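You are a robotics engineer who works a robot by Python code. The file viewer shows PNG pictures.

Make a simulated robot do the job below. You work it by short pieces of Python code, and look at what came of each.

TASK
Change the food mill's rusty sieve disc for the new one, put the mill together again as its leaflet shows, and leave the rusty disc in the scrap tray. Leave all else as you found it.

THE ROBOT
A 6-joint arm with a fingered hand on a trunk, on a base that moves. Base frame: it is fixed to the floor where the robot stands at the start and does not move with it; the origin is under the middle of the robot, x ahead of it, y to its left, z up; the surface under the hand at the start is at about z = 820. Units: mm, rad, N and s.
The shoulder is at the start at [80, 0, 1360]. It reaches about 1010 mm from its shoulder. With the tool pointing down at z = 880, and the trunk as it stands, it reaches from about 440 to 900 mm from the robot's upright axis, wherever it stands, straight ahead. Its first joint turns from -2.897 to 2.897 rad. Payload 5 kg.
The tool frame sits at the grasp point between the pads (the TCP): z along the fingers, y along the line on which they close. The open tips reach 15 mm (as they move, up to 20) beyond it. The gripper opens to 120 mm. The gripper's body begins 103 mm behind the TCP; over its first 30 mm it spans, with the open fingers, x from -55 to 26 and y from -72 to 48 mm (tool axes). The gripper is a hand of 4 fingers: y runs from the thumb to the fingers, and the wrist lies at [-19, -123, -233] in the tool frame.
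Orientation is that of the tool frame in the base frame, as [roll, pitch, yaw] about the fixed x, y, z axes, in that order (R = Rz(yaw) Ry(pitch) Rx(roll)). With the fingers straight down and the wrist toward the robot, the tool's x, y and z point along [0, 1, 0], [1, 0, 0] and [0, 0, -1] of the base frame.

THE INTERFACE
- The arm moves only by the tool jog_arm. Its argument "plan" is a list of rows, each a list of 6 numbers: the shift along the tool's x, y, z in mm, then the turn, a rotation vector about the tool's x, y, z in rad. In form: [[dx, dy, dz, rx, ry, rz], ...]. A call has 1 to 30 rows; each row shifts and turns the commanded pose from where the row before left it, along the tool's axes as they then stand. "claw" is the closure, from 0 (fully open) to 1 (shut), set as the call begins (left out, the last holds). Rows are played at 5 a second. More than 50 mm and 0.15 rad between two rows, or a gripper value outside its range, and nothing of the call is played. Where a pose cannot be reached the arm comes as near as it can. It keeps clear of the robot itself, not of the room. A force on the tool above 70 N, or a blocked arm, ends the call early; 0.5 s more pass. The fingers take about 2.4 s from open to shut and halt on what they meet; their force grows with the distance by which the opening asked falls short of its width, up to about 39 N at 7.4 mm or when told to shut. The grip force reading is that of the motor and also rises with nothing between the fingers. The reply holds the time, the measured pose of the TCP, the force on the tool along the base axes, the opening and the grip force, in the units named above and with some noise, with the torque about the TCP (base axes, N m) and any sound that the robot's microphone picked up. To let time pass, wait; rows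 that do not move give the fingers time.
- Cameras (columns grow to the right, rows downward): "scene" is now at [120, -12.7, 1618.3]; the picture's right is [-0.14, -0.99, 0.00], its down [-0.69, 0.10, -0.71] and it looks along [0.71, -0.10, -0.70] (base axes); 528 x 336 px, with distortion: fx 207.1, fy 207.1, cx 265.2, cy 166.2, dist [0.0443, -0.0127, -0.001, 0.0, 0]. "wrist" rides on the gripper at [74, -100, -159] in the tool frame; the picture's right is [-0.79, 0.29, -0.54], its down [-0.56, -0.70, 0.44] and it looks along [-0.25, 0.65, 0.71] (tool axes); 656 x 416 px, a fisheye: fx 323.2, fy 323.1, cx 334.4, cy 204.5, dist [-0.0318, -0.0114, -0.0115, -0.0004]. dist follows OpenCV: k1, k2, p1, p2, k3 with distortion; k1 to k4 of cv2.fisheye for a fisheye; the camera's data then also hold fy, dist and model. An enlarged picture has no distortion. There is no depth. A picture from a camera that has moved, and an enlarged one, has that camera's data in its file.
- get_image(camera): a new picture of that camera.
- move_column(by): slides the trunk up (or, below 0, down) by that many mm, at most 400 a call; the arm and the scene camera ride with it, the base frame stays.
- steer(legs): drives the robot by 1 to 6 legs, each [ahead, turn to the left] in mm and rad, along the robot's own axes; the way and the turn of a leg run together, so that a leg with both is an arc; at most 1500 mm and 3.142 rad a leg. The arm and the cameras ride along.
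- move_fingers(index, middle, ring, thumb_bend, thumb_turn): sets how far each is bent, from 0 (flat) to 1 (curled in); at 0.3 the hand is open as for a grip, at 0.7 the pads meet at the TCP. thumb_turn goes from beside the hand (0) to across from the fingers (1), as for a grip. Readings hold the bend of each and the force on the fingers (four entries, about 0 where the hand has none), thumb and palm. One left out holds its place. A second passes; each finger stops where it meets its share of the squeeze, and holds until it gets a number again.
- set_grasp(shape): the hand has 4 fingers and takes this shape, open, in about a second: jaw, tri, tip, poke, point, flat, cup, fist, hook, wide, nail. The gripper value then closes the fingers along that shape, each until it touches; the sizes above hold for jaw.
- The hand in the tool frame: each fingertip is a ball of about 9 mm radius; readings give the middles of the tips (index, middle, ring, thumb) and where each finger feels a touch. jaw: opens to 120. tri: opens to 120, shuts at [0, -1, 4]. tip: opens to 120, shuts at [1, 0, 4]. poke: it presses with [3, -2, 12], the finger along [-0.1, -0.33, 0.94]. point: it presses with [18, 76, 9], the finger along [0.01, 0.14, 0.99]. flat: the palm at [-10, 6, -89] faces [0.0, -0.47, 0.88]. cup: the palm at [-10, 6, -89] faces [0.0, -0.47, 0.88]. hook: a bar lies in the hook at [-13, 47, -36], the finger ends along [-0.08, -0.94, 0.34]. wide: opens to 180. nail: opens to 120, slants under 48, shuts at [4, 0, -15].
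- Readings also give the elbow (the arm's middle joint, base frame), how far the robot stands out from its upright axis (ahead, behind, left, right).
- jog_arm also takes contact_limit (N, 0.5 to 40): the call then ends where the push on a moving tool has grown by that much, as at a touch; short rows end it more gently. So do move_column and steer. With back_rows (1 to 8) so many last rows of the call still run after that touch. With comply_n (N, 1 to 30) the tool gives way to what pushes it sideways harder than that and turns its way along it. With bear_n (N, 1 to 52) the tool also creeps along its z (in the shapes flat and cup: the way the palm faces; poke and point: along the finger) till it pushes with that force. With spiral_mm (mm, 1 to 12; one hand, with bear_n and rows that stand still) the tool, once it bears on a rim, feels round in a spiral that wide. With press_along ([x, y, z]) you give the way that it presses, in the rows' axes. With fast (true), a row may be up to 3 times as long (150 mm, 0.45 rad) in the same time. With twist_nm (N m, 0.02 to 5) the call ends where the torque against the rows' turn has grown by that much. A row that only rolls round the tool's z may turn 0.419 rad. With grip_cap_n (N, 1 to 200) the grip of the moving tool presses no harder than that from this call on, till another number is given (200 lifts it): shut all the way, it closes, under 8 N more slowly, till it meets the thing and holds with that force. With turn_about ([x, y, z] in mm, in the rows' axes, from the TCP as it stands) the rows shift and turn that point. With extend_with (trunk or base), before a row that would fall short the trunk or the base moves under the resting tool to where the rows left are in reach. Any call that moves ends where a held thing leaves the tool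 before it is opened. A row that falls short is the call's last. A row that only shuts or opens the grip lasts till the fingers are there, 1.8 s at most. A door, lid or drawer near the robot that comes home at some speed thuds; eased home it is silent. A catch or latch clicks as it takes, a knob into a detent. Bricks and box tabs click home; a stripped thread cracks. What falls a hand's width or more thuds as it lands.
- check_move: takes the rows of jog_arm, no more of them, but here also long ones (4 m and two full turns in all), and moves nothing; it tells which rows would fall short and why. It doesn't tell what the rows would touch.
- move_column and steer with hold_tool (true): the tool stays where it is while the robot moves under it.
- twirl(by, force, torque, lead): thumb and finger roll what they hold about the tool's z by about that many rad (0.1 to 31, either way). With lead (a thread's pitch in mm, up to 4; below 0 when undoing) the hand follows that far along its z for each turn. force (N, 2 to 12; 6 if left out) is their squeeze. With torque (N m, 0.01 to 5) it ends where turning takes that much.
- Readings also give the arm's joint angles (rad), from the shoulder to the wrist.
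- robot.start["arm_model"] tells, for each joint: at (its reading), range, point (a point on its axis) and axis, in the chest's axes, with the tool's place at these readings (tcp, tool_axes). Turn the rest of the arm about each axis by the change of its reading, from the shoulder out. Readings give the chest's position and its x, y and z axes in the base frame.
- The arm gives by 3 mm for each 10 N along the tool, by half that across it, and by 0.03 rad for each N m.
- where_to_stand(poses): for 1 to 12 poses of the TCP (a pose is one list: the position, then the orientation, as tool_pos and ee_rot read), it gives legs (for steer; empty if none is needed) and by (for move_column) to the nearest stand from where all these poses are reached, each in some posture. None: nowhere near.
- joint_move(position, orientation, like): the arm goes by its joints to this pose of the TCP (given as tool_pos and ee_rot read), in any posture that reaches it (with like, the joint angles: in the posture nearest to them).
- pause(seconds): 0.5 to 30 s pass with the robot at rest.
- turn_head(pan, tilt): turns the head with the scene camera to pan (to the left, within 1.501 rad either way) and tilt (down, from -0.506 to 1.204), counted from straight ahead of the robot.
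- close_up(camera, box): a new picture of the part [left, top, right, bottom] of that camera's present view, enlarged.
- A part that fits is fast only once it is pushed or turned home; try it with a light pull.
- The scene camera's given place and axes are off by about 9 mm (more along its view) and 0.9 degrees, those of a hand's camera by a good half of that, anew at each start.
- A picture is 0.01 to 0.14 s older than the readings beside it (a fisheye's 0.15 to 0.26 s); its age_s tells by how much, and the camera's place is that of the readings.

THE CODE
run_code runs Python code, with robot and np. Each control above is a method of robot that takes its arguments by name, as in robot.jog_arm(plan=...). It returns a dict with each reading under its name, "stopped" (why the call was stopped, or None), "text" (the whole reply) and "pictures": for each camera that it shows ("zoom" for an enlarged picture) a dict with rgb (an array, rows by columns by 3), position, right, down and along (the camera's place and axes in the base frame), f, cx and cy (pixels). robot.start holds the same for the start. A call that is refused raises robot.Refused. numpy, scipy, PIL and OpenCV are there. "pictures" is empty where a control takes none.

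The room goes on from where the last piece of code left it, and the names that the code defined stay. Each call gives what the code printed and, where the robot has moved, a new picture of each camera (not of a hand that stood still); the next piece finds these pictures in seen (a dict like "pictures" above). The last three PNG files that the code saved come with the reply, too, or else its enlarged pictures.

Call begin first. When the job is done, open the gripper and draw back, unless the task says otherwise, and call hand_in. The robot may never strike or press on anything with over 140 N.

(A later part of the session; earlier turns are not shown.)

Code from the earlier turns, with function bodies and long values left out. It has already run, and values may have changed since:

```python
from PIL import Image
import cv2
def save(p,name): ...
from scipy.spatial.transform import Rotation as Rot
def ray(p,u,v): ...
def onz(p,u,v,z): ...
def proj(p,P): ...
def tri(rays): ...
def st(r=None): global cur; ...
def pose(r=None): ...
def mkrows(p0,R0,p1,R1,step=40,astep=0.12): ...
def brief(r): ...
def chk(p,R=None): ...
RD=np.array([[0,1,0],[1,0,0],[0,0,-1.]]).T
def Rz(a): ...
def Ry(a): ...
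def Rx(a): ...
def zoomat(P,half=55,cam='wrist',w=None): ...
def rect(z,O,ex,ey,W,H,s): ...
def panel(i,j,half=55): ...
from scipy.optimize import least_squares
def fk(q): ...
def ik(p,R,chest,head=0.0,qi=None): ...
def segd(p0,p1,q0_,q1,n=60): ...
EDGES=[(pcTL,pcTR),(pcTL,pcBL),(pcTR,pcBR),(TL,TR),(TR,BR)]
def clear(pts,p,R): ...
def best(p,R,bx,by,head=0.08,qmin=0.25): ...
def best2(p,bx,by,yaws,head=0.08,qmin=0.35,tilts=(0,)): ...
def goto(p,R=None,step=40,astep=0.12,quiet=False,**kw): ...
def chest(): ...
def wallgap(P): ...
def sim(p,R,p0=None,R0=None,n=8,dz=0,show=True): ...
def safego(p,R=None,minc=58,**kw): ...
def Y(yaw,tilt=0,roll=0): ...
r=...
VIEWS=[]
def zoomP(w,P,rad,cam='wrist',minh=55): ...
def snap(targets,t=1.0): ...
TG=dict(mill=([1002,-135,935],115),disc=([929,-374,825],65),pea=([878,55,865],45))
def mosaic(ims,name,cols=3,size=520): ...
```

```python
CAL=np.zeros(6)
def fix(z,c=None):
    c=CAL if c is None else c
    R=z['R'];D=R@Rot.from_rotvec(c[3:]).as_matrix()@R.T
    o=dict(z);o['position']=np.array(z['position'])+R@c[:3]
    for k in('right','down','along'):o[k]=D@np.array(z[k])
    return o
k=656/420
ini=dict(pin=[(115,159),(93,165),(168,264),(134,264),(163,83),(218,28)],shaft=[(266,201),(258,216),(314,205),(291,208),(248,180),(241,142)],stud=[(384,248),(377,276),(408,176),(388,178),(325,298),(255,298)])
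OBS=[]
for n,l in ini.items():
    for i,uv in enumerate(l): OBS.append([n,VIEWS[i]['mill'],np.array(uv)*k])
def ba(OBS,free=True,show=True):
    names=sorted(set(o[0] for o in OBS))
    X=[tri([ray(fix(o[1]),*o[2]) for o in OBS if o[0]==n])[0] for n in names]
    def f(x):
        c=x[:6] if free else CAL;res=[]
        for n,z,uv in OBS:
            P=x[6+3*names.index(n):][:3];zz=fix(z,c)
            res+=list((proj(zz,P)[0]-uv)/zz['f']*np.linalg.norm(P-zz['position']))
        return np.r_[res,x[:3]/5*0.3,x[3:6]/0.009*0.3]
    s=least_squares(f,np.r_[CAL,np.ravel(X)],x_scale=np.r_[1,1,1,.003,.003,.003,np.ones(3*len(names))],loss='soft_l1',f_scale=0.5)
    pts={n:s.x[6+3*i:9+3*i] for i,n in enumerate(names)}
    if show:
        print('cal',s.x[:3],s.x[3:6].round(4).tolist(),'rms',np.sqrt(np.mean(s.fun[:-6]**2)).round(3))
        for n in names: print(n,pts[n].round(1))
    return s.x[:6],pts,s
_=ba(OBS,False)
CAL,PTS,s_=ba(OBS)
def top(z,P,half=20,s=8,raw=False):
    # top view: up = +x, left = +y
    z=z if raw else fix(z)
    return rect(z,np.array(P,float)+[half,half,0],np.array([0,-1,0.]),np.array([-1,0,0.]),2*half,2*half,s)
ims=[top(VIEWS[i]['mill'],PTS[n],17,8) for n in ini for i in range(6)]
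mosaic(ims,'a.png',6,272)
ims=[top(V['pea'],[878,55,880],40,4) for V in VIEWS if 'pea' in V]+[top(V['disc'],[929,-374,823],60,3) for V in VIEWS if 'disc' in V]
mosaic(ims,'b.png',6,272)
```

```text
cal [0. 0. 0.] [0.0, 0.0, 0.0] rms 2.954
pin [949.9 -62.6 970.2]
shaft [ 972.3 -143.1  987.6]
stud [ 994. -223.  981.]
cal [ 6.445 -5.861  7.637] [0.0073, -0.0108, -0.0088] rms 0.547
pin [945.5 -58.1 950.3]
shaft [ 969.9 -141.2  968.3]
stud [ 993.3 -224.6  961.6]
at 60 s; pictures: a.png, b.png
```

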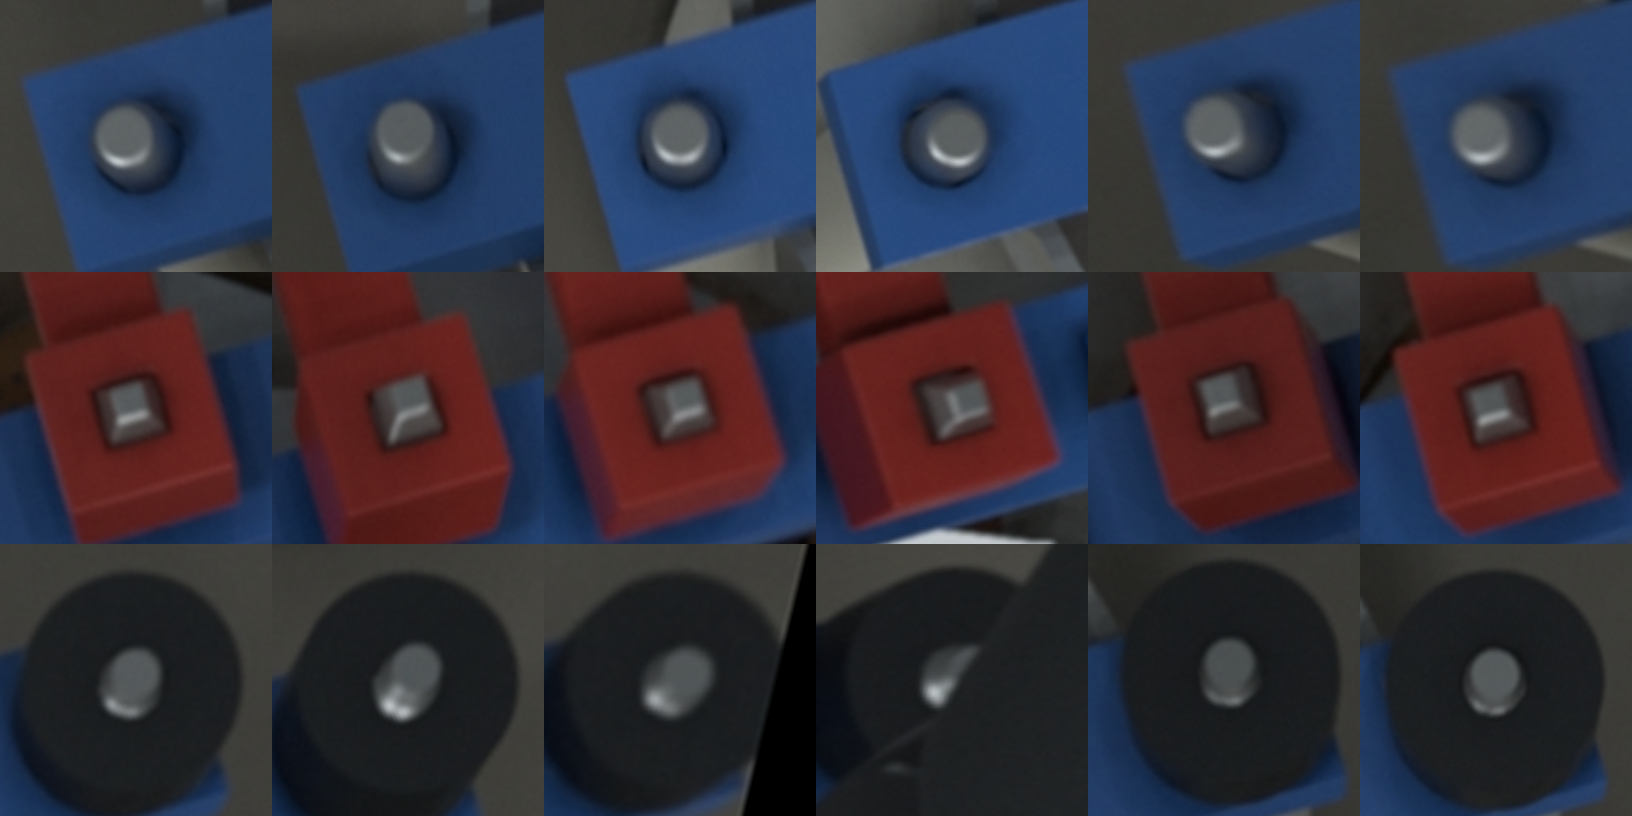

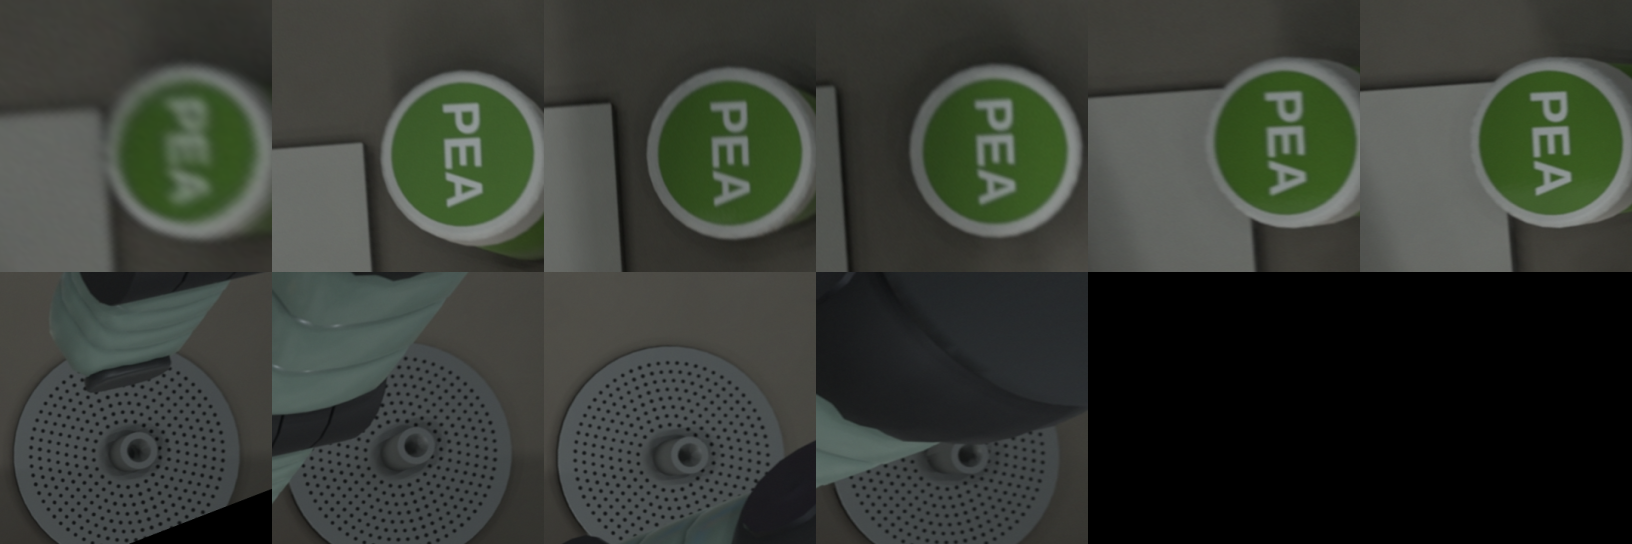

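```python
TG=dict(mill=([970,-141,950],115),disc=([922,-370,825],65),pea=([872,39,880],40),carrot=([765,22,880],40))
for p,R in [([960,-130,1110],Y(0.6,0.35)),([900,-130,1100],Y(0.1,-0.35)),([900,-60,1100],Y(0.1,0,0.4)),([930,-230,1100],Y(0.1,0,-0.4)),([960,-240,1080],Y(-0.6,0.2)),([980,-260,1060],Y(-1.3,0.0))]:
    try:
        safego(p,R);snap(TG)
    except RuntimeError as e: print(p,e)
N=len(VIEWS);print(N)
ims=[top(VIEWS[i]['mill'],PTS[n],17,8) for n in ini for i in range(6,N)]
mosaic(ims,'a.png',N-6,272)
mosaic([V['w'] for V in VIEWS[6:]],'b.png',3,420)
```

```text
t 63.7 pos [959.3, -128.0, 1109.0] rot [-2.792, -0.004, 2.173] F [-0.2, 0.2, 0.4] w 113.1 ff 0.1 stop None
t 67.9 pos [900.6, -130.9, 1100.1] rot [2.797, 0.0, 1.666] F [-1.0, -0.4, -0.2] w 113.1 ff 0.1 stop None
t 71.8 pos [900.2, -61.1, 1099.5] rot [3.132, -0.396, 1.671] F [-0.7, 0.6, -0.8] w 113.1 ff 0.1 stop None
t 75.9 pos [930.1, -230.4, 1101.8] rot [-3.131, 0.403, 1.681] F [0.5, -1.1, 0.9] w 113.1 ff 0.1 stop None
t 80.0 pos [960.9, -239.2, 1079.3] rot [-2.943, -0.002, 0.966] F [0.7, -0.6, 0.3] w 113.1 ff 0.1 stop None
t 83.9 pos [979.6, -259.5, 1060.4] rot [-3.136, -0.005, 0.275] F [0.2, 0.7, 0.1] w 113.1 ff 0.0 stop None
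12
at 85 s; pictures: scene, wrist, a.png, b.png
```

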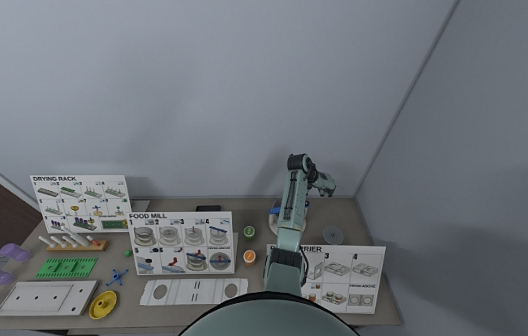

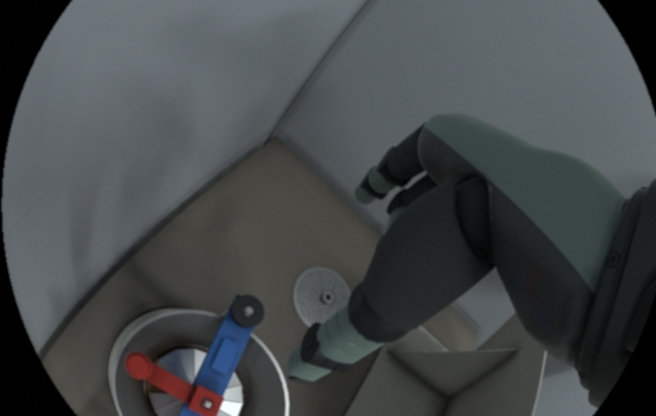

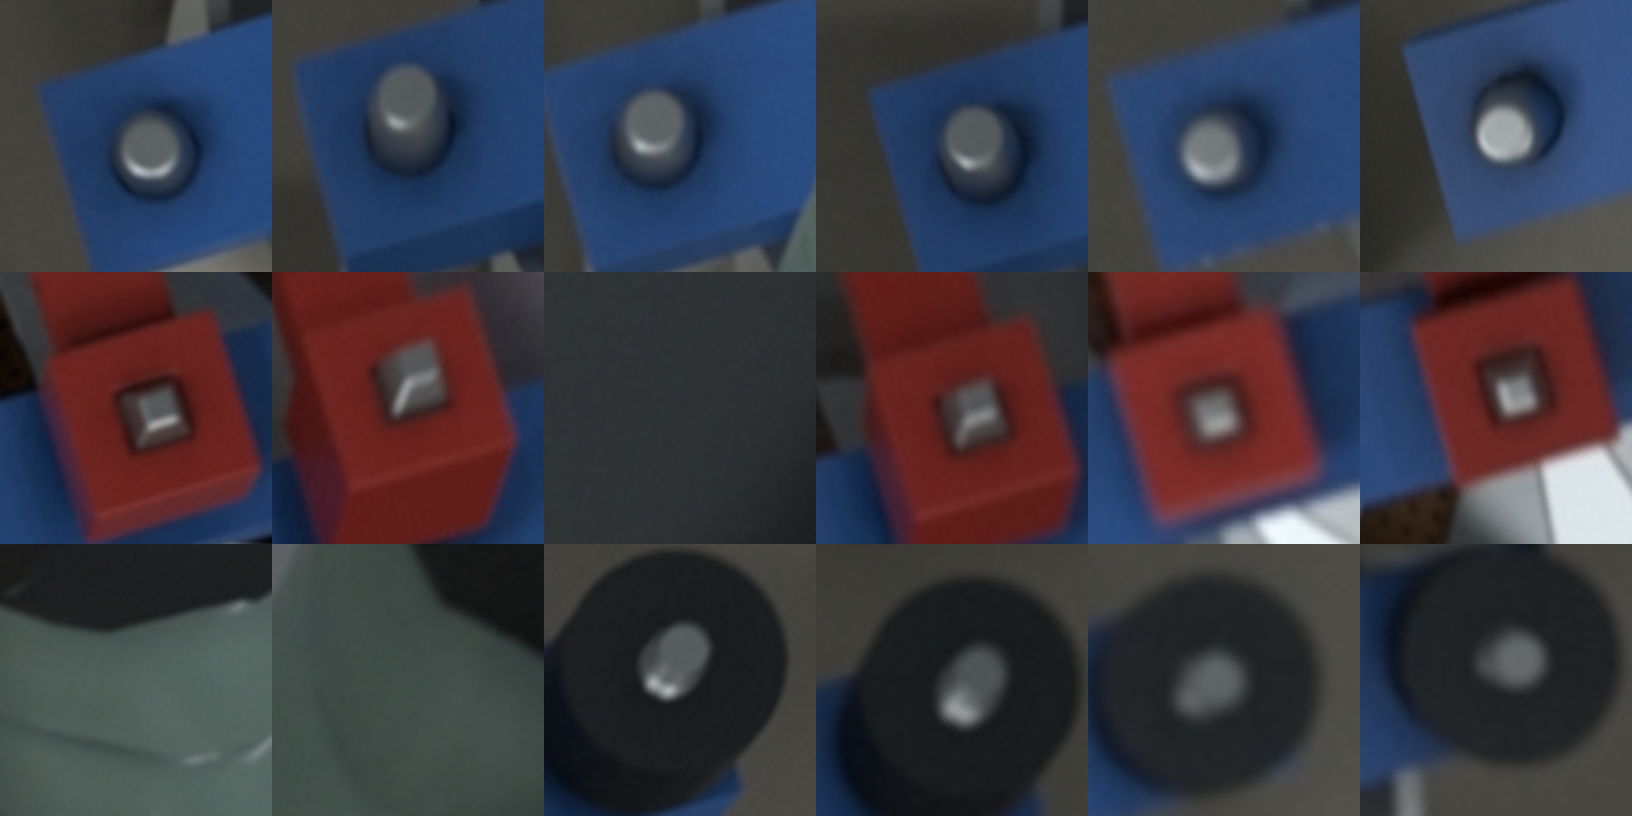

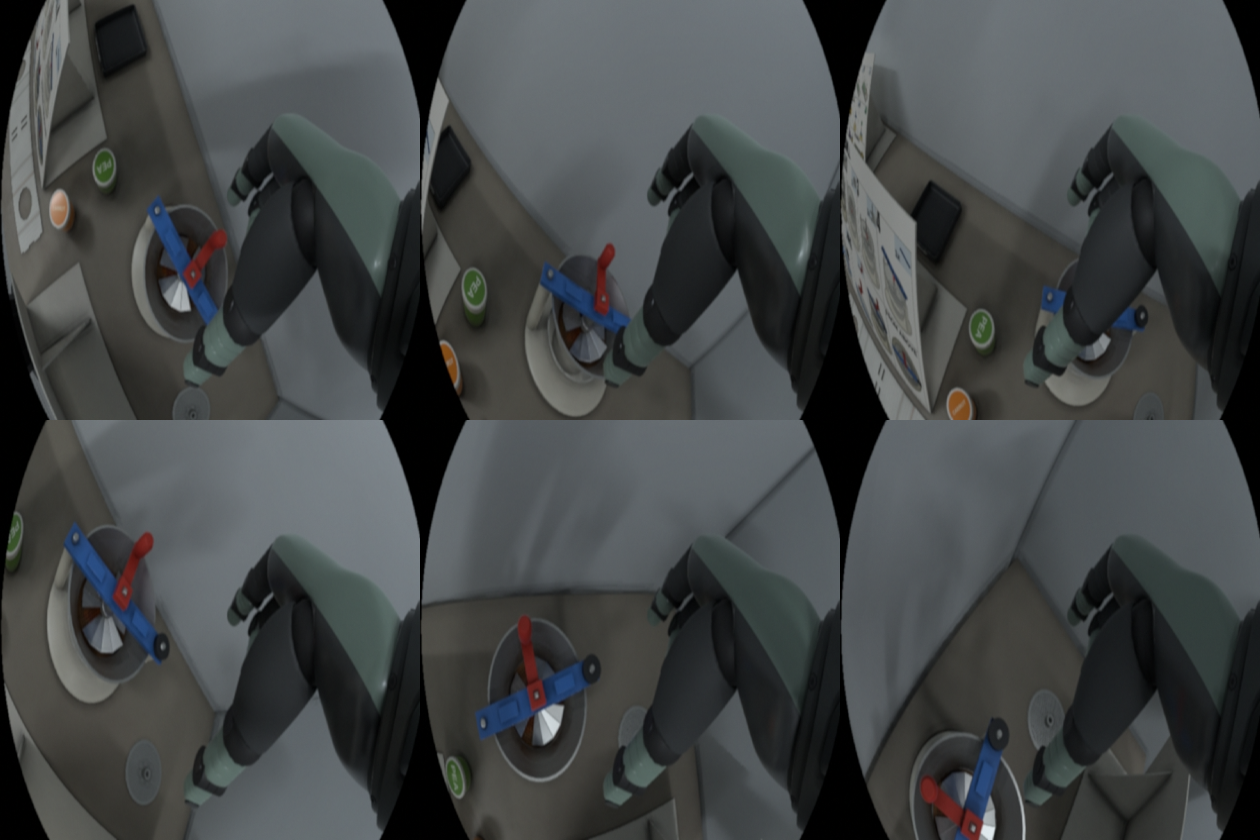

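```python
def back(z,P,u,v,half=17,s=8):
    return proj(fix(z),np.array(P,float)+[half-v/s,half-u/s,0])[0]
man=dict(
pin=('pin',{0:(124,130),1:(133,127),2:(135,130),3:(142,131),4:(123,124),5:(122,129),6:(149,143),7:(135,92),8:(110,117),9:(156,133),10:(123,147),11:(143,134)}),
bcor=('pin',{0:(24,79),1:(26,88),2:(23,76),3:(13,75),4:(37,65),5:(30,72),6:(40,88),7:(22,64),9:(54,92),10:(21,77),11:(44,46)}),
hUR=('shaft',{0:(190,39),1:(193,41),2:(193,32),3:(190,29),4:(200,27),5:(195,34),6:(211,39),7:(195,15),9:(215,44),10:(188,37),11:(214,4)}),
hUL=('shaft',{0:(27,83),1:(29,87),2:(29,76),3:(27,74),4:(39,71),5:(34,79),6:(49,85),7:(32,61),9:(51,89),10:(24,83),11:(53,48)}),
hLR=('shaft',{0:(234,194),1:(239,195),2:(238,187),3:(243,188),4:(244,183),5:(239,190),6:(258,195),7:(242,166),9:(261,197),10:(234,196)}),
shaft=('shaft',{0:(128,125),1:(140,119),2:(140,121),3:(156,125),4:(131,114),5:(127,126),6:(156,134),7:(146,87),9:(165,125),10:(127,138),11:(155,122)}),
stud=('stud',{0:(137,128),1:(145,123),2:(146,126),4:(141,119),5:(135,129),8:(141,104),9:(166,126),10:(131,133),11:(162,116)}))
OBS=[]
for n,(ref,d) in man.items():
    for i,uv in d.items(): OBS.append([n,VIEWS[i]['mill'],back(VIEWS[i]['mill'],PTS[ref],*uv)])
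from scipy import ndimage as ndi
def lid(z,P,col):
    im=top(z,P,40,4).astype(float)
    m=(im[...,1]-im[...,2]>0.28*im[...,1]) if col=='g' else (im[...,0]-im[...,2]>0.45*im[...,0])
    m&=im.sum(2)>60
    m=ndi.binary_opening(m,iterations=1)
    L,n=ndi.label(m);best=None
    for j in range(1,n+1):
        mm=ndi.binary_fill_holes(L==j);a=mm.sum()/16
        if 1100<a<1600:
            c=max(cv2.findContours(mm.astype(np.uint8),cv2.RETR_EXTERNAL,cv2.CHAIN_APPROX_NONE)[0],key=len)
            e=cv2.fitEllipse(c)
            if abs(e[1][0]-e[1][1])<5: best=e
    return best
for nm,P,col in(('pea',[872,39,880],'g'),('carrot',[765,22,880],'o')):
  for i,V in enumerate(VIEWS):
    if nm in V:
        e=lid(V[nm],P,col)
        if e: 
            print(nm,i,np.round(e[0],1),np.round(e[1],1));OBS.append([nm,V[nm],back(V[nm],P,*e[0],40,4)])
CAL,PTS,s_=ba(OBS)
res=s_.fun[:-6].reshape(-1,2)
for i,V in enumerate(VIEWS):
    idx=[j for j,o in enumerate(OBS) if o[1] is V.get('mill')]
    print(i,res[idx].mean(0).round(2),res[idx].std(0).round(2),[ (o[0],res[j].round(2).tolist()) for j,o in enumerate(OBS) if o[1] is V.get('pea') or o[1] is V.get('carrot')])
J=s_.jac;print(np.sqrt(np.diag(np.linalg.inv(J.T@J)))[:12]*0.3)
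```

```text
pea 0 [156.  154.3] [156.6 161.1]
pea 1 [159.8 157.3] [164.8 167. ]
pea 2 [154.3 155.6] [166.3 168.1]
pea 3 [146.2 153.7] [167.1 168.1]
pea 4 [167.9 143.4] [164.4 167.3]
pea 5 [160.  143.5] [166.1 168.7]
pea 6 [165.1 158.8] [167.8 168.9]
pea 7 [153.  145.4] [162.7 166.2]
pea 8 [140.2 157.9] [168.4 169.8]
pea 9 [176.5 156.8] [160.6 165.2]
pea 10 [155.7 158. ] [165.6 167.6]
carrot 7 [142.2 166.3] [166.  168.1]
carrot 8 [133.2 183.1] [168.4 170. ]
cal [ 2.47  -7.781 -1.264] [0.0044, 0.0033, -0.0091] rms 1.102
bcor [953.8 -43.  954.2]
carrot [758.9  25.8 891.6]
hLR [ 963.2 -154.4  974.7]
hUL [ 977.9 -128.3  973.5]
hUR [ 983.6 -148.9  973.4]
pea [873.2  43.8 883.6]
pin [945.2 -57.7 960.7]
shaft [ 970.3 -141.6  978.1]
stud [ 994.  -225.7  969.2]
0 [1.84 0.79] [0.28 0.41] [('pea', [3.78, 1.65])]
1 [-0.12 -0.31] [0.05 0.13] [('pea', [-1.27, -0.47])]
2 [0.65 0.31] [0.37 0.13] [('pea', [0.45, -0.12])]
3 [-0.12 -0.49] [0.2 0.2] [('pea', [1.22, -0.69])]
4 [-1.11  0.33] [0.26 0.36] [('pea', [-2.59, -0.1])]
5 [-0.03  0.21] [0.26 0.22] [('pea', [-1.41, -0.2])]
6 [-1.16 -0.7 ] [0.18 0.16] [('pea', [-1.48, -1.01])]
7 [-0.27 -0.27] [0.15 0.11] [('pea', [-1.2, 0.0]), ('carrot', [-0.15, -0.13])]
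8 [-0.57 -0.08] [0.48 0.17] [('pea', [0.01, -0.65]), ('carrot', [0.48, 0.1])]
9 [0.99 0.07] [0.45 0.23] [('pea', [-0.0, -1.93])]
10 [ 1.05 -0.23] [0.47 0.22] [('pea', [-0.01, -0.34])]
11 [-0.63  3.58] [0.56 1.41] []
[0.371 0.224 0.225 0.001 0.001 0.001 0.183 0.162 0.389 0.161 0.376 1.397]
at 85 s; pictures: none, as the robot has not moved
```

```python
def viewof(z):
    for i,V in enumerate(VIEWS):
        if any(V[k] is z for k in V): return i
oi=[viewof(o[1]) for o in OBS]
for i,V in enumerate(VIEWS):
    w=V['w'];R=V['R'];z=V['mill']
    print(i,(R.T@(w['position']-V['p'])).round(1),(R.T@w['along']).round(4).tolist(),(R.T@(z['position']-V['p'])).round(1),round(z['f']),z['cx'],z['cy'],w['age_s'])
c0,h0=chest()
for V in VIEWS: V['q']=ik(V['p'],V['R'],c0,h0,qi=[0,0.6,0,1.2,0,-1.2,0])[0]
def camrays(OBS):
    out=[]
    for o in OBS:
        V=VIEWS[viewof(o[1])];w=V['w'];A=np.stack([w['right'],w['down'],w['along']],1)
        out.append(A.T@ray(o[1],*o[2])[1])
    return np.array(out)
DC=camrays(OBS)
names=sorted(set(o[0] for o in OBS));ni=np.array([names.index(o[0]) for o in OBS]);oi=np.array(oi)
AW=np.array([np.stack([V['w']['right'],V['w']['down'],V['w']['along']],1) for V in VIEWS]);OW=np.array([V['w']['position'] for V in VIEWS]);RW=np.array([V['R'] for V in VIEWS])
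def fit(lens=0,joint=0):
    def f(x):
        c=x[:6];l=x[6:10]*lens;jo=x[10:16]*joint;P=x[16:].reshape(-1,3)
        th=np.arccos(DC[:,2]);ph=np.arctan2(DC[:,1],DC[:,0]);a=th*np.cos(ph);b=th*np.sin(ph)
        a=a+l[2];b=b+l[3];sc=1+l[0]+l[1]*(a*a+b*b);a=a*sc;b=b*sc;th=np.hypot(a,b)
        d=np.stack([np.sin(th)*a/th,np.sin(th)*b/th,np.cos(th)],1)
        As=[];Os=[]
        for i,V in enumerate(VIEWS):
            R=RW[i];A=R@Rot.from_rotvec(c[3:]).as_matrix()@R.T@AW[i];o=OW[i]+R@c[:3]
            if joint:
                dq=np.zeros(7);dq[[0,1,3,4,5,6]]=jo
                p1,R1,_=fk(V['q']);p2,R2,_=fk(V['q']+dq);C=Rz(h0);D=C@R2@R1.T@C.T
                A=D@A;o=D@(o-V['p'])+V['p']+C@(p2-p1)
            As.append(A);Os.append(o)
        As=np.array(As)[oi];Os=np.array(Os)[oi]
        dw=np.einsum('nij,nj->ni',As,d)
        r=np.cross(P[ni]-Os,dw)
        return np.r_[r.ravel(),x[:3]/5*.3,x[3:6]/.009*.3,x[6:10]/.03*.3,x[10:16]/.01*.3]
    s=least_squares(f,np.r_[CAL,np.zeros(10),np.ravel([PTS[n] for n in names])],x_scale='jac')
    r=s.fun[:-16].reshape(-1,3)
    print('lens',lens,'joint',joint,'rms',np.sqrt((r**2).sum(1).mean()/2).round(3),s.x[:3],s.x[3:16].round(4).tolist())
    print({n:s.x[16+3*i:19+3*i].round(1).tolist() for i,n in enumerate(names)})
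    return s
for a,b in((0,0),(1,0),(0,1),(1,1)): fit(a,b)
```

```text
0 [  74.7 -100.5 -158.9] [-0.2519, 0.6521, 0.7151] [  74.7 -100.5 -158.9] 737 751.4 201.2 0.229
1 [  72.8 -100.2 -156.7] [-0.2534, 0.6537, 0.7131] [  72.8 -100.3 -156.8] 899 538.2 278.6 0.243
2 [  75.4 -100.8 -158.5] [-0.2539, 0.652, 0.7146] [  75.4 -100.8 -158.5] 592 758.8 252.1 0.245
3 [  73.3 -100.3 -158.5] [-0.251, 0.6531, 0.7145] [  73.2 -100.3 -158.6] 845 525.4 85.2 0.243
4 [  73.1  -99.9 -159.4] [-0.2532, 0.6523, 0.7145] [  73.3  -99.9 -159.5] 702 680.6 209.8 0.217
5 [  74.3  -99.4 -156.9] [-0.2524, 0.6545, 0.7127] [  74.3  -99.4 -156.9] 702 592.9 33.7 0.22
6 [  71.4 -101.6 -159.2] [-0.2533, 0.6531, 0.7136] [  71.4 -101.6 -159.2] 826 489.7 99.5 0.232
7 [  73.5  -99.7 -157.5] [-0.2548, 0.6535, 0.7127] [  73.5  -99.8 -157.6] 711 545.5 -1.1 0.224
8 [  73.1  -99.6 -158.9] [-0.2502, 0.6513, 0.7164] [  73.1  -99.6 -158.9] 774 119.8 -20.6 0.245
9 [  74.3  -99.7 -158.9] [-0.2516, 0.6525, 0.7147] [  74.3  -99.7 -159. ] 471 716.7 404.6 0.247
10 [  73.8 -101.  -158.8] [-0.2491, 0.6522, 0.716] [  73.8 -101.  -158.8] 278 595.6 60.0 0.248
11 [  73.1  -99.5 -159.4] [-0.2507, 0.6545, 0.7132] [  73.2  -99.5 -159.4] 272 582.2 73.5 0.24
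lens 0 joint 0 rms 0.648 [ 1.744 -7.477 -1.07 ] [0.005, 0.0048, -0.0105, 0.0, 0.0, 0.0, 0.0, -0.0, -0.0, -0.0, -0.0, -0.0, 0.0]
{'bcor': [953.9, -43.0, 954.4], 'carrot': [759.0, 26.2, 889.3], 'hLR': [963.4, -154.5, 974.5], 'hUL': [978.2, -128.4, 973.0], 'hUR': [983.8, -149.0, 973.0], 'pea': [873.3, 43.5, 883.9], 'pin': [945.3, -57.7, 960.7], 'shaft': [970.6, -141.6, 977.9], 'stud': [994.4, -225.8, 968.7]}
lens 1 joint 0 rms 0.607 [  2.788 -11.133  -6.908] [0.0088, 0.0079, -0.0109, -0.0229, 0.0047, 0.0004, -0.0006, 0.0, -0.0, -0.0, 0.0, -0.0, -0.0]
{'bcor': [954.1, -42.8, 954.8], 'carrot': [759.4, 28.4, 882.5], 'hLR': [963.5, -154.2, 974.7], 'hUL': [978.3, -128.1, 973.3], 'hUR': [983.9, -148.7, 973.2], 'pea': [874.3, 43.5, 883.7], 'pin': [945.4, -57.4, 961.1], 'shaft': [970.6, -141.3, 978.2], 'stud': [994.6, -225.5, 968.5]}
lens 0 joint 1 rms 0.528 [ 0.886 -7.55  -0.294] [0.004, 0.0043, -0.0127, 0.0, -0.0, -0.0, 0.0, 0.0, 0.0065, 0.0021, -0.0101, 0.0, 0.0039]
{'bcor': [958.6, -48.2, 956.9], 'carrot': [764.4, 21.9, 888.8], 'hLR': [967.2, -159.6, 978.5], 'hUL': [982.1, -133.6, 976.8], 'hUR': [987.6, -154.2, 977.1], 'pea': [879.0, 38.7, 883.8], 'pin': [949.8, -62.7, 963.3], 'shaft': [974.3, -146.6, 981.8], 'stud': [997.4, -230.9, 973.8]}
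lens 1 joint 1 rms 0.502 [  1.921 -10.345  -3.707] [0.0112, 0.0077, -0.0126, -0.0156, 0.0036, 0.0054, -0.0048, 0.0, 0.0075, 0.0022, -0.0086, -0.0026, 0.003]
{'bcor': [958.4, -47.4, 957.6], 'carrot': [764.4, 23.2, 886.1], 'hLR': [967.1, -158.8, 978.7], 'hUL': [981.9, -132.7, 977.2], 'hUR': [987.5, -153.3, 977.4], 'pea': [879.3, 39.0, 884.9], 'pin': [949.6, -61.9, 964.0], 'shaft': [974.2, -145.8, 982.1], 'stud': [997.6, -230.0, 973.8]}
at 85 s; pictures: none, as the robot has not moved
```

```python
safego([930,-200,1090],Y(0.1))
def rep(n,t=0.5):
  for i in range(n):
    r=st(robot.pause(seconds=t));p,R=pose(r);g=robot.get_image(camera='wrist');w=g['pictures']['wrist']
    z=zoomP(w,PTS['shaft'],20);z['R']=R
    print(r['clock'],r['tool_pos'],r['ee_rot'],w['position'],(R.T@(w['position']-p)).round(1),r['chest position'],r['joint angles'],g.get('tool_pos'),g.get('clock'))
    ZS.append(z)
ZS=[];rep(8)
mosaic([top(z,PTS['shaft'],17,8) for z in ZS],'a.png',4,272)
```

```text
t 90.4 pos [929.9, -200.3, 1089.9] rot [-3.14, 0.003, 1.671] F [-0.3, -0.4, -0.3] w 113.1 ff 0.1 stop None
91.0 [930.0, -200.5, 1089.6] [-3.139, 0.002, 1.669] [ 823.7 -136.6 1249. ] [  73.7  -99.9 -159.3] [285.5, -72.2, 1559.0] [0.431, 0.311, 0.0, 1.798, 0.265, -1.518, -0.387] None None
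91.8 [929.9, -200.6, 1089.5] [-3.139, 0.002, 1.669] [ 823.6 -136.6 1249. ] [  73.8  -99.9 -159.4] [285.5, -72.3, 1559.0] [0.431, 0.311, 0.0, 1.798, 0.265, -1.517, -0.387] None None
92.7 [930.0, -200.6, 1089.5] [-3.139, 0.002, 1.669] [ 823.6 -136.6 1249. ] [  73.8 -100.  -159.4] [285.5, -72.3, 1559.0] [0.431, 0.311, 0.0, 1.798, 0.265, -1.517, -0.387] None None
93.6 [929.9, -200.6, 1089.5] [-3.139, 0.002, 1.669] [ 823.6 -136.6 1249. ] [  73.8  -99.9 -159.4] [285.5, -72.3, 1559.0] [0.431, 0.311, 0.0, 1.798, 0.265, -1.517, -0.387] None None
94.5 [929.9, -200.5, 1089.5] [-3.139, 0.002, 1.669] [ 823.6 -136.6 1249. ] [  73.7  -99.9 -159.4] [285.5, -72.3, 1559.0] [0.431, 0.311, 0.0, 1.798, 0.265, -1.517, -0.387] None None
95.4 [929.9, -200.6, 1089.5] [-3.139, 0.002, 1.669] [ 823.6 -136.6 1249. ] [  73.8  -99.9 -159.4] [285.5, -72.3, 1559.0] [0.431, 0.311, 0.0, 1.798, 0.265, -1.517, -0.387] None None
96.3 [929.9, -200.6, 1089.5] [-3.139, 0.002, 1.669] [ 823.6 -136.6 1249. ] [  73.8  -99.9 -159.4] [285.5, -72.3, 1559.0] [0.431, 0.311, 0.0, 1.798, 0.265, -1.517, -0.387] None None
97.1 [929.9, -200.6, 1089.5] [-3.139, 0.002, 1.669] [ 823.6 -136.6 1249. ] [  73.8  -99.9 -159.4] [285.5, -72.3, 1559.0] [0.431, 0.311, 0.0, 1.798, 0.265, -1.517, -0.387] None None
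at 97 s; pictures: scene, wrist, a.png
```

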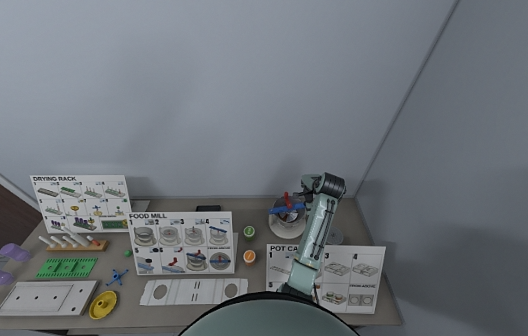

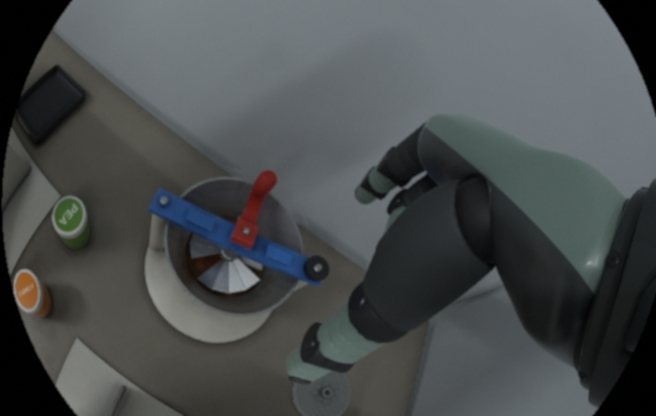

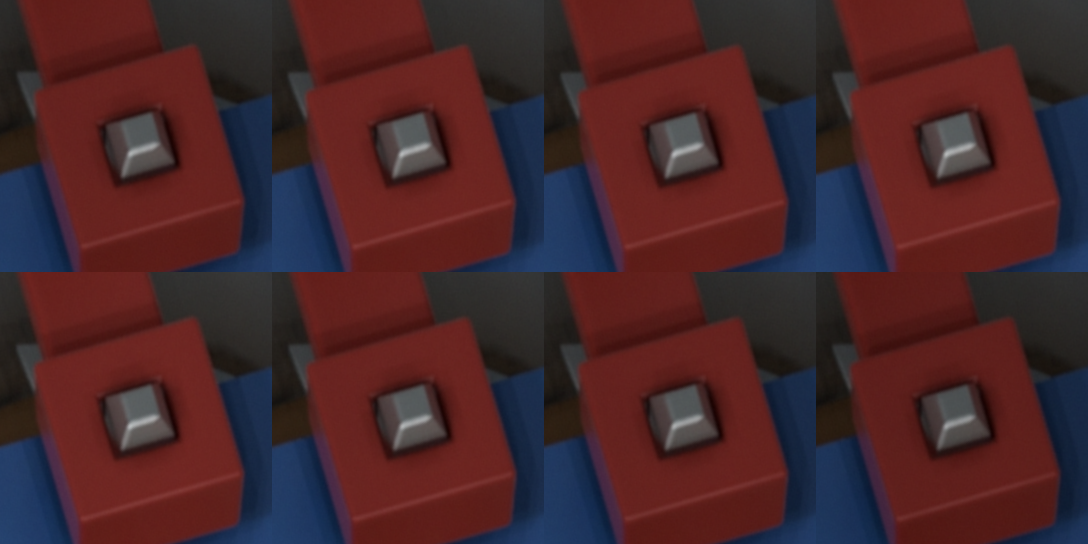

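```python
AW0=AW.copy();OW0=OW.copy()
Am=Rot.from_matrix(np.array([RW[i].T@AW0[i] for i in range(len(VIEWS))])).mean().as_matrix()
om=np.mean([RW[i].T@(OW0[i]-V['p']) for i,V in enumerate(VIEWS)],0);print(Am,om)
AW=np.array([R@Am for R in RW]);OW=np.array([V['p']+V['R']@om for V in VIEWS])
for a,b in((0,0),(1,0),(0,1),(1,1)): fit(a,b)
for i,V in enumerate(VIEWS): print(i,(OW0[i]-OW[i]).round(1),(Rot.from_matrix(AW0[i]@AW[i].T).as_rotvec()*1000).round(1))
```

```text
[[-0.789 -0.56  -0.252]
 [ 0.288 -0.7    0.653]
 [-0.542  0.443  0.714]] [  73.573 -100.176 -158.464]
lens 0 joint 0 rms 0.597 [ 1.285 -6.998 -2.013] [0.0095, 0.0071, -0.0098, -0.0, -0.0, 0.0, -0.0, 0.0, -0.0, -0.0, 0.0, 0.0, -0.0]
{'bcor': [953.8, -42.4, 952.7], 'carrot': [756.9, 30.0, 878.4], 'hLR': [963.4, -154.9, 972.9], 'hUL': [978.1, -128.4, 971.6], 'hUR': [983.7, -149.2, 971.5], 'pea': [872.5, 45.3, 880.3], 'pin': [945.1, -57.3, 959.2], 'shaft': [970.4, -141.7, 976.5], 'stud': [994.3, -226.6, 967.5]}
lens 1 joint 0 rms 0.597 [ 1.332 -7.302 -2.836] [0.0093, 0.0058, -0.009, -0.0024, -0.0, -0.0022, -0.0003, 0.0, -0.0, 0.0, -0.0, 0.0, -0.0]
{'bcor': [953.8, -42.4, 952.7], 'carrot': [757.0, 30.1, 878.4], 'hLR': [963.4, -154.9, 972.9], 'hUL': [978.1, -128.4, 971.6], 'hUR': [983.8, -149.2, 971.6], 'pea': [872.7, 45.3, 880.2], 'pin': [945.1, -57.3, 959.3], 'shaft': [970.4, -141.7, 976.6], 'stud': [994.3, -226.6, 967.6]}
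lens 0 joint 1 rms 0.565 [ 1.496 -6.615 -2.142] [0.0101, 0.0082, -0.0076, 0.0, 0.0, -0.0, -0.0, 0.0, 0.0056, -0.0057, -0.0004, 0.0009, -0.0027]
{'bcor': [955.9, -43.1, 953.6], 'carrot': [759.4, 29.2, 878.8], 'hLR': [965.6, -155.6, 973.5], 'hUL': [980.3, -129.1, 972.3], 'hUR': [985.9, -149.9, 972.3], 'pea': [874.8, 44.5, 881.2], 'pin': [947.2, -58.0, 960.2], 'shaft': [972.6, -142.3, 977.3], 'stud': [996.4, -227.4, 968.5]}
lens 1 joint 1 rms 0.564 [ 1.342 -6.421 -1.931] [0.0128, 0.0045, -0.0047, 0.001, -0.0005, -0.0026, -0.0048, 0.0, 0.0053, -0.0059, -0.0008, 0.002, -0.0026]
{'bcor': [956.2, -43.3, 953.3], 'carrot': [759.8, 28.9, 880.2], 'hLR': [965.7, -155.8, 973.4], 'hUL': [980.4, -129.4, 972.2], 'hUR': [986.0, -150.1, 972.2], 'pea': [875.1, 44.4, 880.9], 'pin': [947.4, -58.2, 959.9], 'shaft': [972.7, -142.6, 977.2], 'stud': [996.4, -227.6, 968.6]}
0 [-0.4  1.1  0.4] [ 1.9  0.6 -1.8]
1 [ 0.1 -0.8 -1.8] [-0.1 -1.7 -1.7]
2 [0.7 1.8 0. ] [-0.4  1.5 -1.3]
3 [-0.2 -0.2  0. ] [0.2 0.2 1.7]
4 [ 0.5 -0.2  0.9] [-1.9 -0.3  0.2]
5 [-0.4  1.  -1.6] [ 2.9 -0.1 -1.4]
6 [ 0.3 -2.4  1.2] [-1.  -1.2  0.2]
7 [ 0.8 -0.  -0.8] [-0.8 -1.7 -2.7]
8 [ 0.6 -0.5  0.2] [0.1 2.  3.6]
9 [0.4 0.9 0.1] [ 0.6  0.5 -0.2]
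10 [-0.5  0.6  0.5] [2.8 0.6 2.7]
11 [-0.3 -0.8  0.9] [-1.6 -1.4  1.2]
at 97 s; pictures: none, as the robot has not moved
```

```python
Am=Rot.from_matrix(Am).as_matrix();om=np.array([73.8,-100.1,-158.8])
def toolest(z):
    # tool pose averaged from the tool reading and the camera's given place
    A=np.stack([z['right'],z['down'],z['along']],1)
    R2=Rot.from_matrix(A@Am.T).as_matrix();R1=z['R']
    R=R1@Rot.from_rotvec(0.5*Rot.from_matrix(R1.T@R2).as_rotvec()).as_matrix()
    p=0.5*(z['p']+np.array(z['position'])-R@om)
    return p,R
def campose(p,R,c,d=np.zeros(6)):
    R=Rot.from_rotvec(d[3:]).as_matrix()@R;p=p+d[:3]
    return p+R@(om+c[:3]),R@Rot.from_rotvec(c[3:]).as_matrix()@Am
def fix(z,c=None):
    c=CAL if c is None else c
    p,R=toolest(z);o_,A=campose(p,R,c,z.get('d',np.zeros(6)))
    o=dict(z);o['position']=o_;o['right'],o['down'],o['along']=A.T
    return o
def camray(z,uv):
    A=np.stack([z['right'],z['down'],z['along']],1);d=np.linalg.solve(A,ray(z,*uv)[1]);return d/np.linalg.norm(d)
def ba2(OBS,sig=0.2):
    names=sorted(set(o[0] for o in OBS));ni=np.array([names.index(o[0]) for o in OBS])
    vi=[viewof(o[1]) for o in OBS];vs=sorted(set(vi));oi=np.array([vs.index(v) for v in vi])
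    DC=np.array([camray(o[1],o[2]) for o in OBS]);TP=[toolest(VIEWS[v]['w']) for v in vs]
    X=[tri([ray(fix(o[1]),*o[2]) for o in OBS if o[0]==n])[0] for n in names];nv=len(vs)
    def f(x):
        c=x[:6];D=x[6:6+6*nv].reshape(-1,6);P=x[6+6*nv:].reshape(-1,3)
        cp=[campose(*TP[i],c,D[i]) for i in range(nv)]
        Os=np.array([a for a,b in cp])[oi];As=np.array([b for a,b in cp])[oi]
        r=np.cross(P[ni]-Os,np.einsum('nij,nj->ni',As,DC))
        return np.r_[r.ravel()/sig,x[:3]/4,x[3:6]/.008,(D[:,:3]/0.5).ravel(),(D[:,3:]/0.0013).ravel()]
    s=least_squares(f,np.r_[CAL,np.zeros(6*nv),np.ravel(X)],x_scale='jac',loss='soft_l1',f_scale=2)
    sd=np.sqrt(np.diag(np.linalg.inv(s.jac.T@s.jac)))
    r=s.fun[:3*len(OBS)].reshape(-1,3)*sig
    print('rms',np.sqrt((r**2).sum(1).mean()/2).round(3),'cal',s.x[:3].round(2),s.x[3:6].round(4).tolist(),'sd',sd[:3].round(2),sd[3:6].round(4).tolist())
    D=s.x[6:6+6*nv].reshape(-1,6);print('view rms',D.std(0).round(4).tolist())
    for i,v in enumerate(vs):
        for k,z in VIEWS[v].items():
            if isinstance(z,dict): z['d']=D[i]
    pts={n:s.x[6+6*nv+3*i:][:3] for i,n in enumerate(names)}
    print({n:v.round(1).tolist() for n,v in pts.items()},sd[-3:])
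    return s.x[:6],pts
CAL,PTS=ba2(OBS)
def grid(im,half,s,step=10,c=(0,0)):
    im=im.copy()
    for k in np.arange(-(half//step)*step,half+1e-6,step):
        a=int(round((half-k)*s));col=(255,255,0) if k==0 else (0,255,255)
        ov=im.copy();cv2.line(ov,(a,0),(a,im.shape[0]),col,1);cv2.line(ov,(0,a),(im.shape[1],a),col,1);im=cv2.addWeighted(ov,0.3,im,0.7,0)
    return im
def gam(im,g=0.7): return (255*(np.asarray(im)/255.)**g).astype(np.uint8)
mosaic([grid(gam(top(VIEWS[i]['mill'],[970.5,-141.6,953],110,4)),110,4) for i in (5,0)],'a.png',2,880)
```

```text
rms 0.141 cal [ 1.01 -7.15 -1.13] [0.0074, 0.007, -0.0101] sd [0.52 0.47 0.8 ] [0.0012, 0.0015, 0.0018]
view rms [0.2917, 0.2737, 0.2823, 0.0007, 0.0003, 0.0005]
{'bcor': [953.8, -42.9, 953.6], 'carrot': [758.0, 28.6, 882.6], 'hLR': [963.5, -154.9, 973.4], 'hUL': [978.1, -128.6, 972.3], 'hUR': [983.7, -149.2, 972.2], 'pea': [873.1, 44.4, 881.8], 'pin': [945.2, -57.6, 960.0], 'shaft': [970.5, -141.7, 977.2], 'stud': [994.1, -226.2, 968.0]} [0.335 0.332 0.909]
at 97 s; pictures: a.png
```

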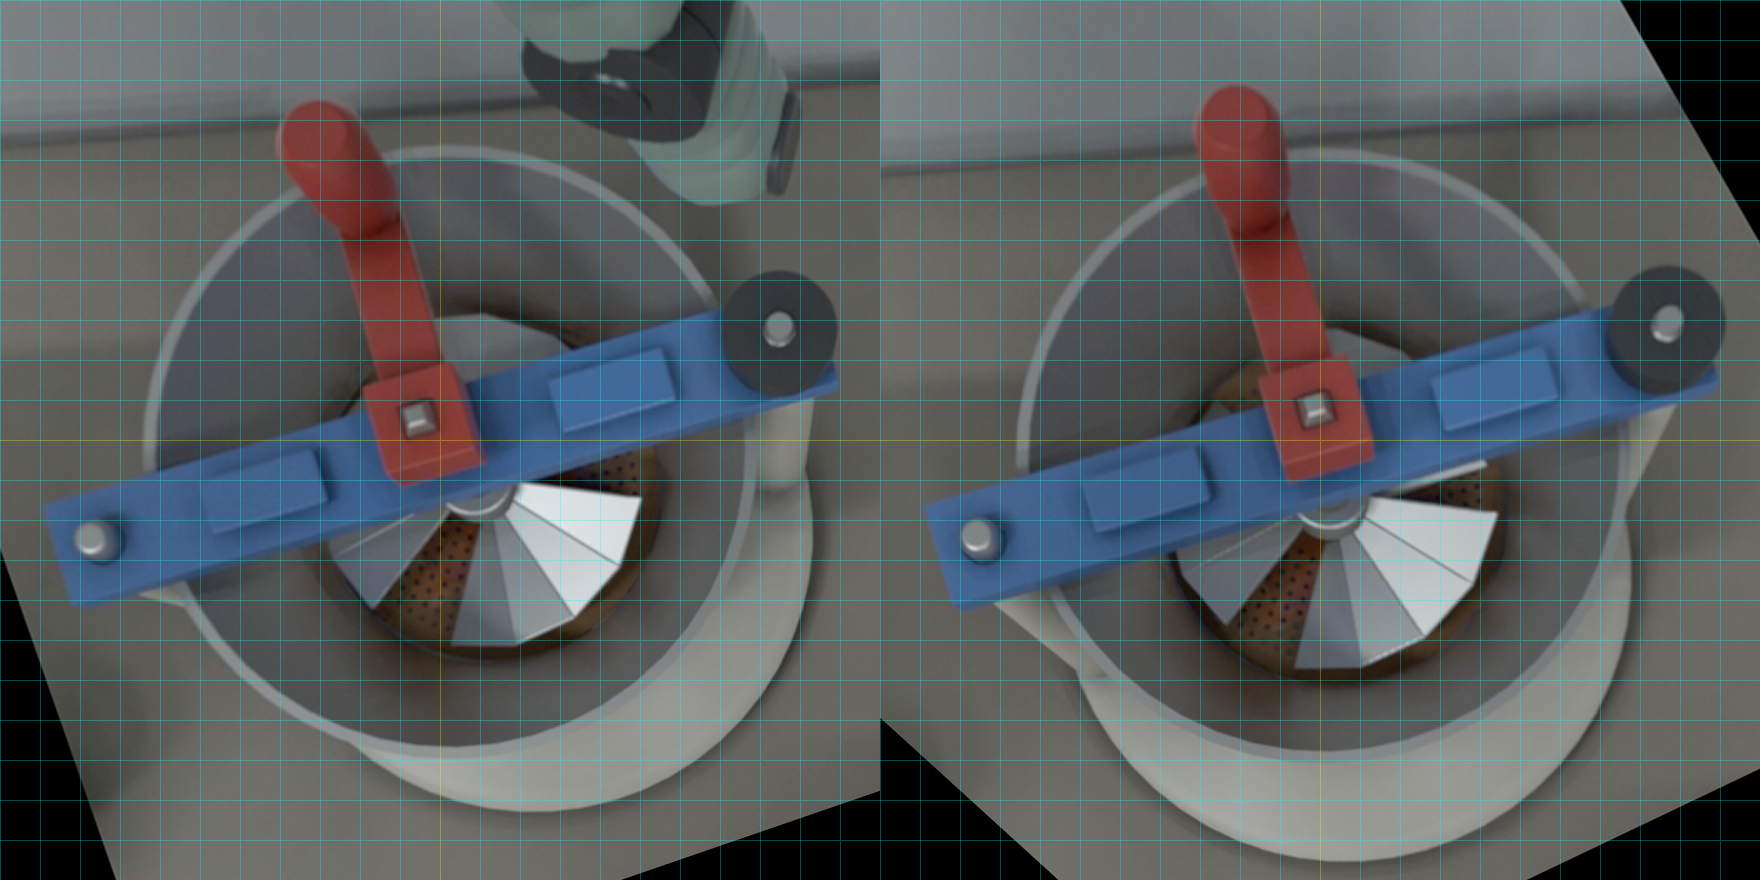

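```python
Z6=[[0.]*6]
def claw(c,n=1,**kw):
    r=st(robot.jog_arm(plan=Z6*n,claw=c,**kw));return r
def handzoom(half=70):
    return robot.close_up(camera='wrist',box=[340-half,275-half,340+half,275+half])['pictures']['zoom']
ims=[];TIPS={}
for sh,cs in(('tip',(0.4,0.6,0.7,0.8,0.9,1.0)),('nail',(0.4,0.6,0.7,0.8,0.9,1.0)),('tri',(0.6,0.7,0.8))):
    st(robot.set_grasp(shape=sh))
    for c in cs:
        r=claw(c,3);print(sh,c,r['width'],r['finger_force'],r['fingertips'],r['bend']);TIPS[sh,c]=r['fingertips']
        if c in(0.6,0.8,1.0): ims.append(gam(handzoom(90)['rgb']))
mosaic(ims,'a.png',3,480)
```

```text
tip 0.4 72.4 0.0 [[-0.3, 45.0, 5.4], [-12.5, -4.3, -55.3], [-32.5, -9.3, -65.1], [-0.3, -46.0, 4.3]] [0.46, 0.93, 0.95, 0.46, 1.0]
tip 0.6 45.8 0.0 [[-0.4, 32.4, 4.8], [-11.8, -4.0, -55.6], [-32.1, -7.5, -66.5], [0.6, -34.4, 3.3]] [0.53, 0.93, 0.95, 0.55, 1.0]
tip 0.7 34.5 0.0 [[0.8, 27.3, 4.9], [-11.4, -5.8, -54.6], [-32.4, -7.8, -65.2], [0.2, -27.3, 3.4]] [0.57, 0.93, 0.95, 0.58, 1.0]
tip 0.8 21.7 0.0 [[1.1, 19.7, 5.1], [-11.0, -3.4, -55.1], [-32.4, -7.8, -65.2], [-0.5, -21.6, 2.9]] [0.62, 0.93, 0.95, 0.62, 1.0]
tip 0.9 12.1 0.0 [[2.1, 14.4, 5.1], [-11.0, -3.4, -55.1], [-32.3, -8.3, -65.8], [0.7, -15.6, 3.5]] [0.65, 0.93, 0.95, 0.66, 1.0]
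tip 1.0 0.1 38.8 [[2.2, 5.9, 5.0], [-10.9, -4.7, -62.7], [-33.0, -8.5, -71.9], [-2.1, -4.8, 2.0]] [0.69, 0.97, 0.98, 0.71, 1.0]
nail 0.4 71.5 0.1 [[-0.1, 44.8, 5.1], [-10.7, -3.9, -54.9], [-32.7, -7.6, -64.4], [-0.3, -45.8, 2.6]] [0.46, 0.93, 0.95, 0.47, 1.0]
nail 0.6 48.5 0.0 [[2.5, 32.5, -14.8], [-10.7, -3.9, -54.9], [-32.7, -7.6, -64.4], [3.3, -34.2, -16.0]] [0.63, 0.93, 0.95, 0.43, 1.0]
nail 0.7 35.2 0.0 [[3.0, 27.0, -15.0], [-10.8, -3.9, -56.6], [-33.0, -8.7, -66.5], [3.8, -28.2, -17.2]] [0.7, 0.93, 0.95, 0.48, 1.0]
nail 0.8 23.3 0.0 [[3.9, 21.7, -14.4], [-10.8, -3.9, -56.6], [-32.8, -8.1, -65.2], [2.8, -22.0, -16.0]] [0.72, 0.93, 0.95, 0.48, 1.0]
nail 0.9 12.4 0.0 [[4.8, 15.9, -14.7], [-11.3, -4.4, -55.2], [-32.8, -8.1, -65.2], [3.1, -15.7, -16.9]] [0.73, 0.93, 0.95, 0.48, 1.0]
nail 1.0 0.1 39.2 [[5.4, 5.2, -15.3], [-11.0, -4.4, -64.3], [-33.3, -7.6, -72.1], [2.1, -7.3, -18.0]] [0.76, 0.97, 0.99, 0.55, 1.0]
tri 0.6 46.5 0.2 [[11.0, 33.2, 5.6], [-11.1, 33.3, 5.3], [-33.0, -7.7, -65.9], [-0.3, -34.5, 3.7]] [0.54, 0.54, 0.95, 0.55, 1.0]
tri 0.7 35.7 0.1 [[10.9, 27.7, 5.6], [-11.2, 26.8, 4.9], [-33.0, -8.6, -65.0], [0.2, -28.3, 3.3]] [0.58, 0.58, 0.95, 0.58, 1.0]
tri 0.8 23.4 0.0 [[10.3, 21.7, 5.4], [-11.0, 21.2, 4.8], [-32.9, -7.5, -65.3], [-0.7, -22.0, 3.7]] [0.62, 0.62, 0.95, 0.63, 1.0]
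at 125 s; pictures: scene, wrist, a.png
```

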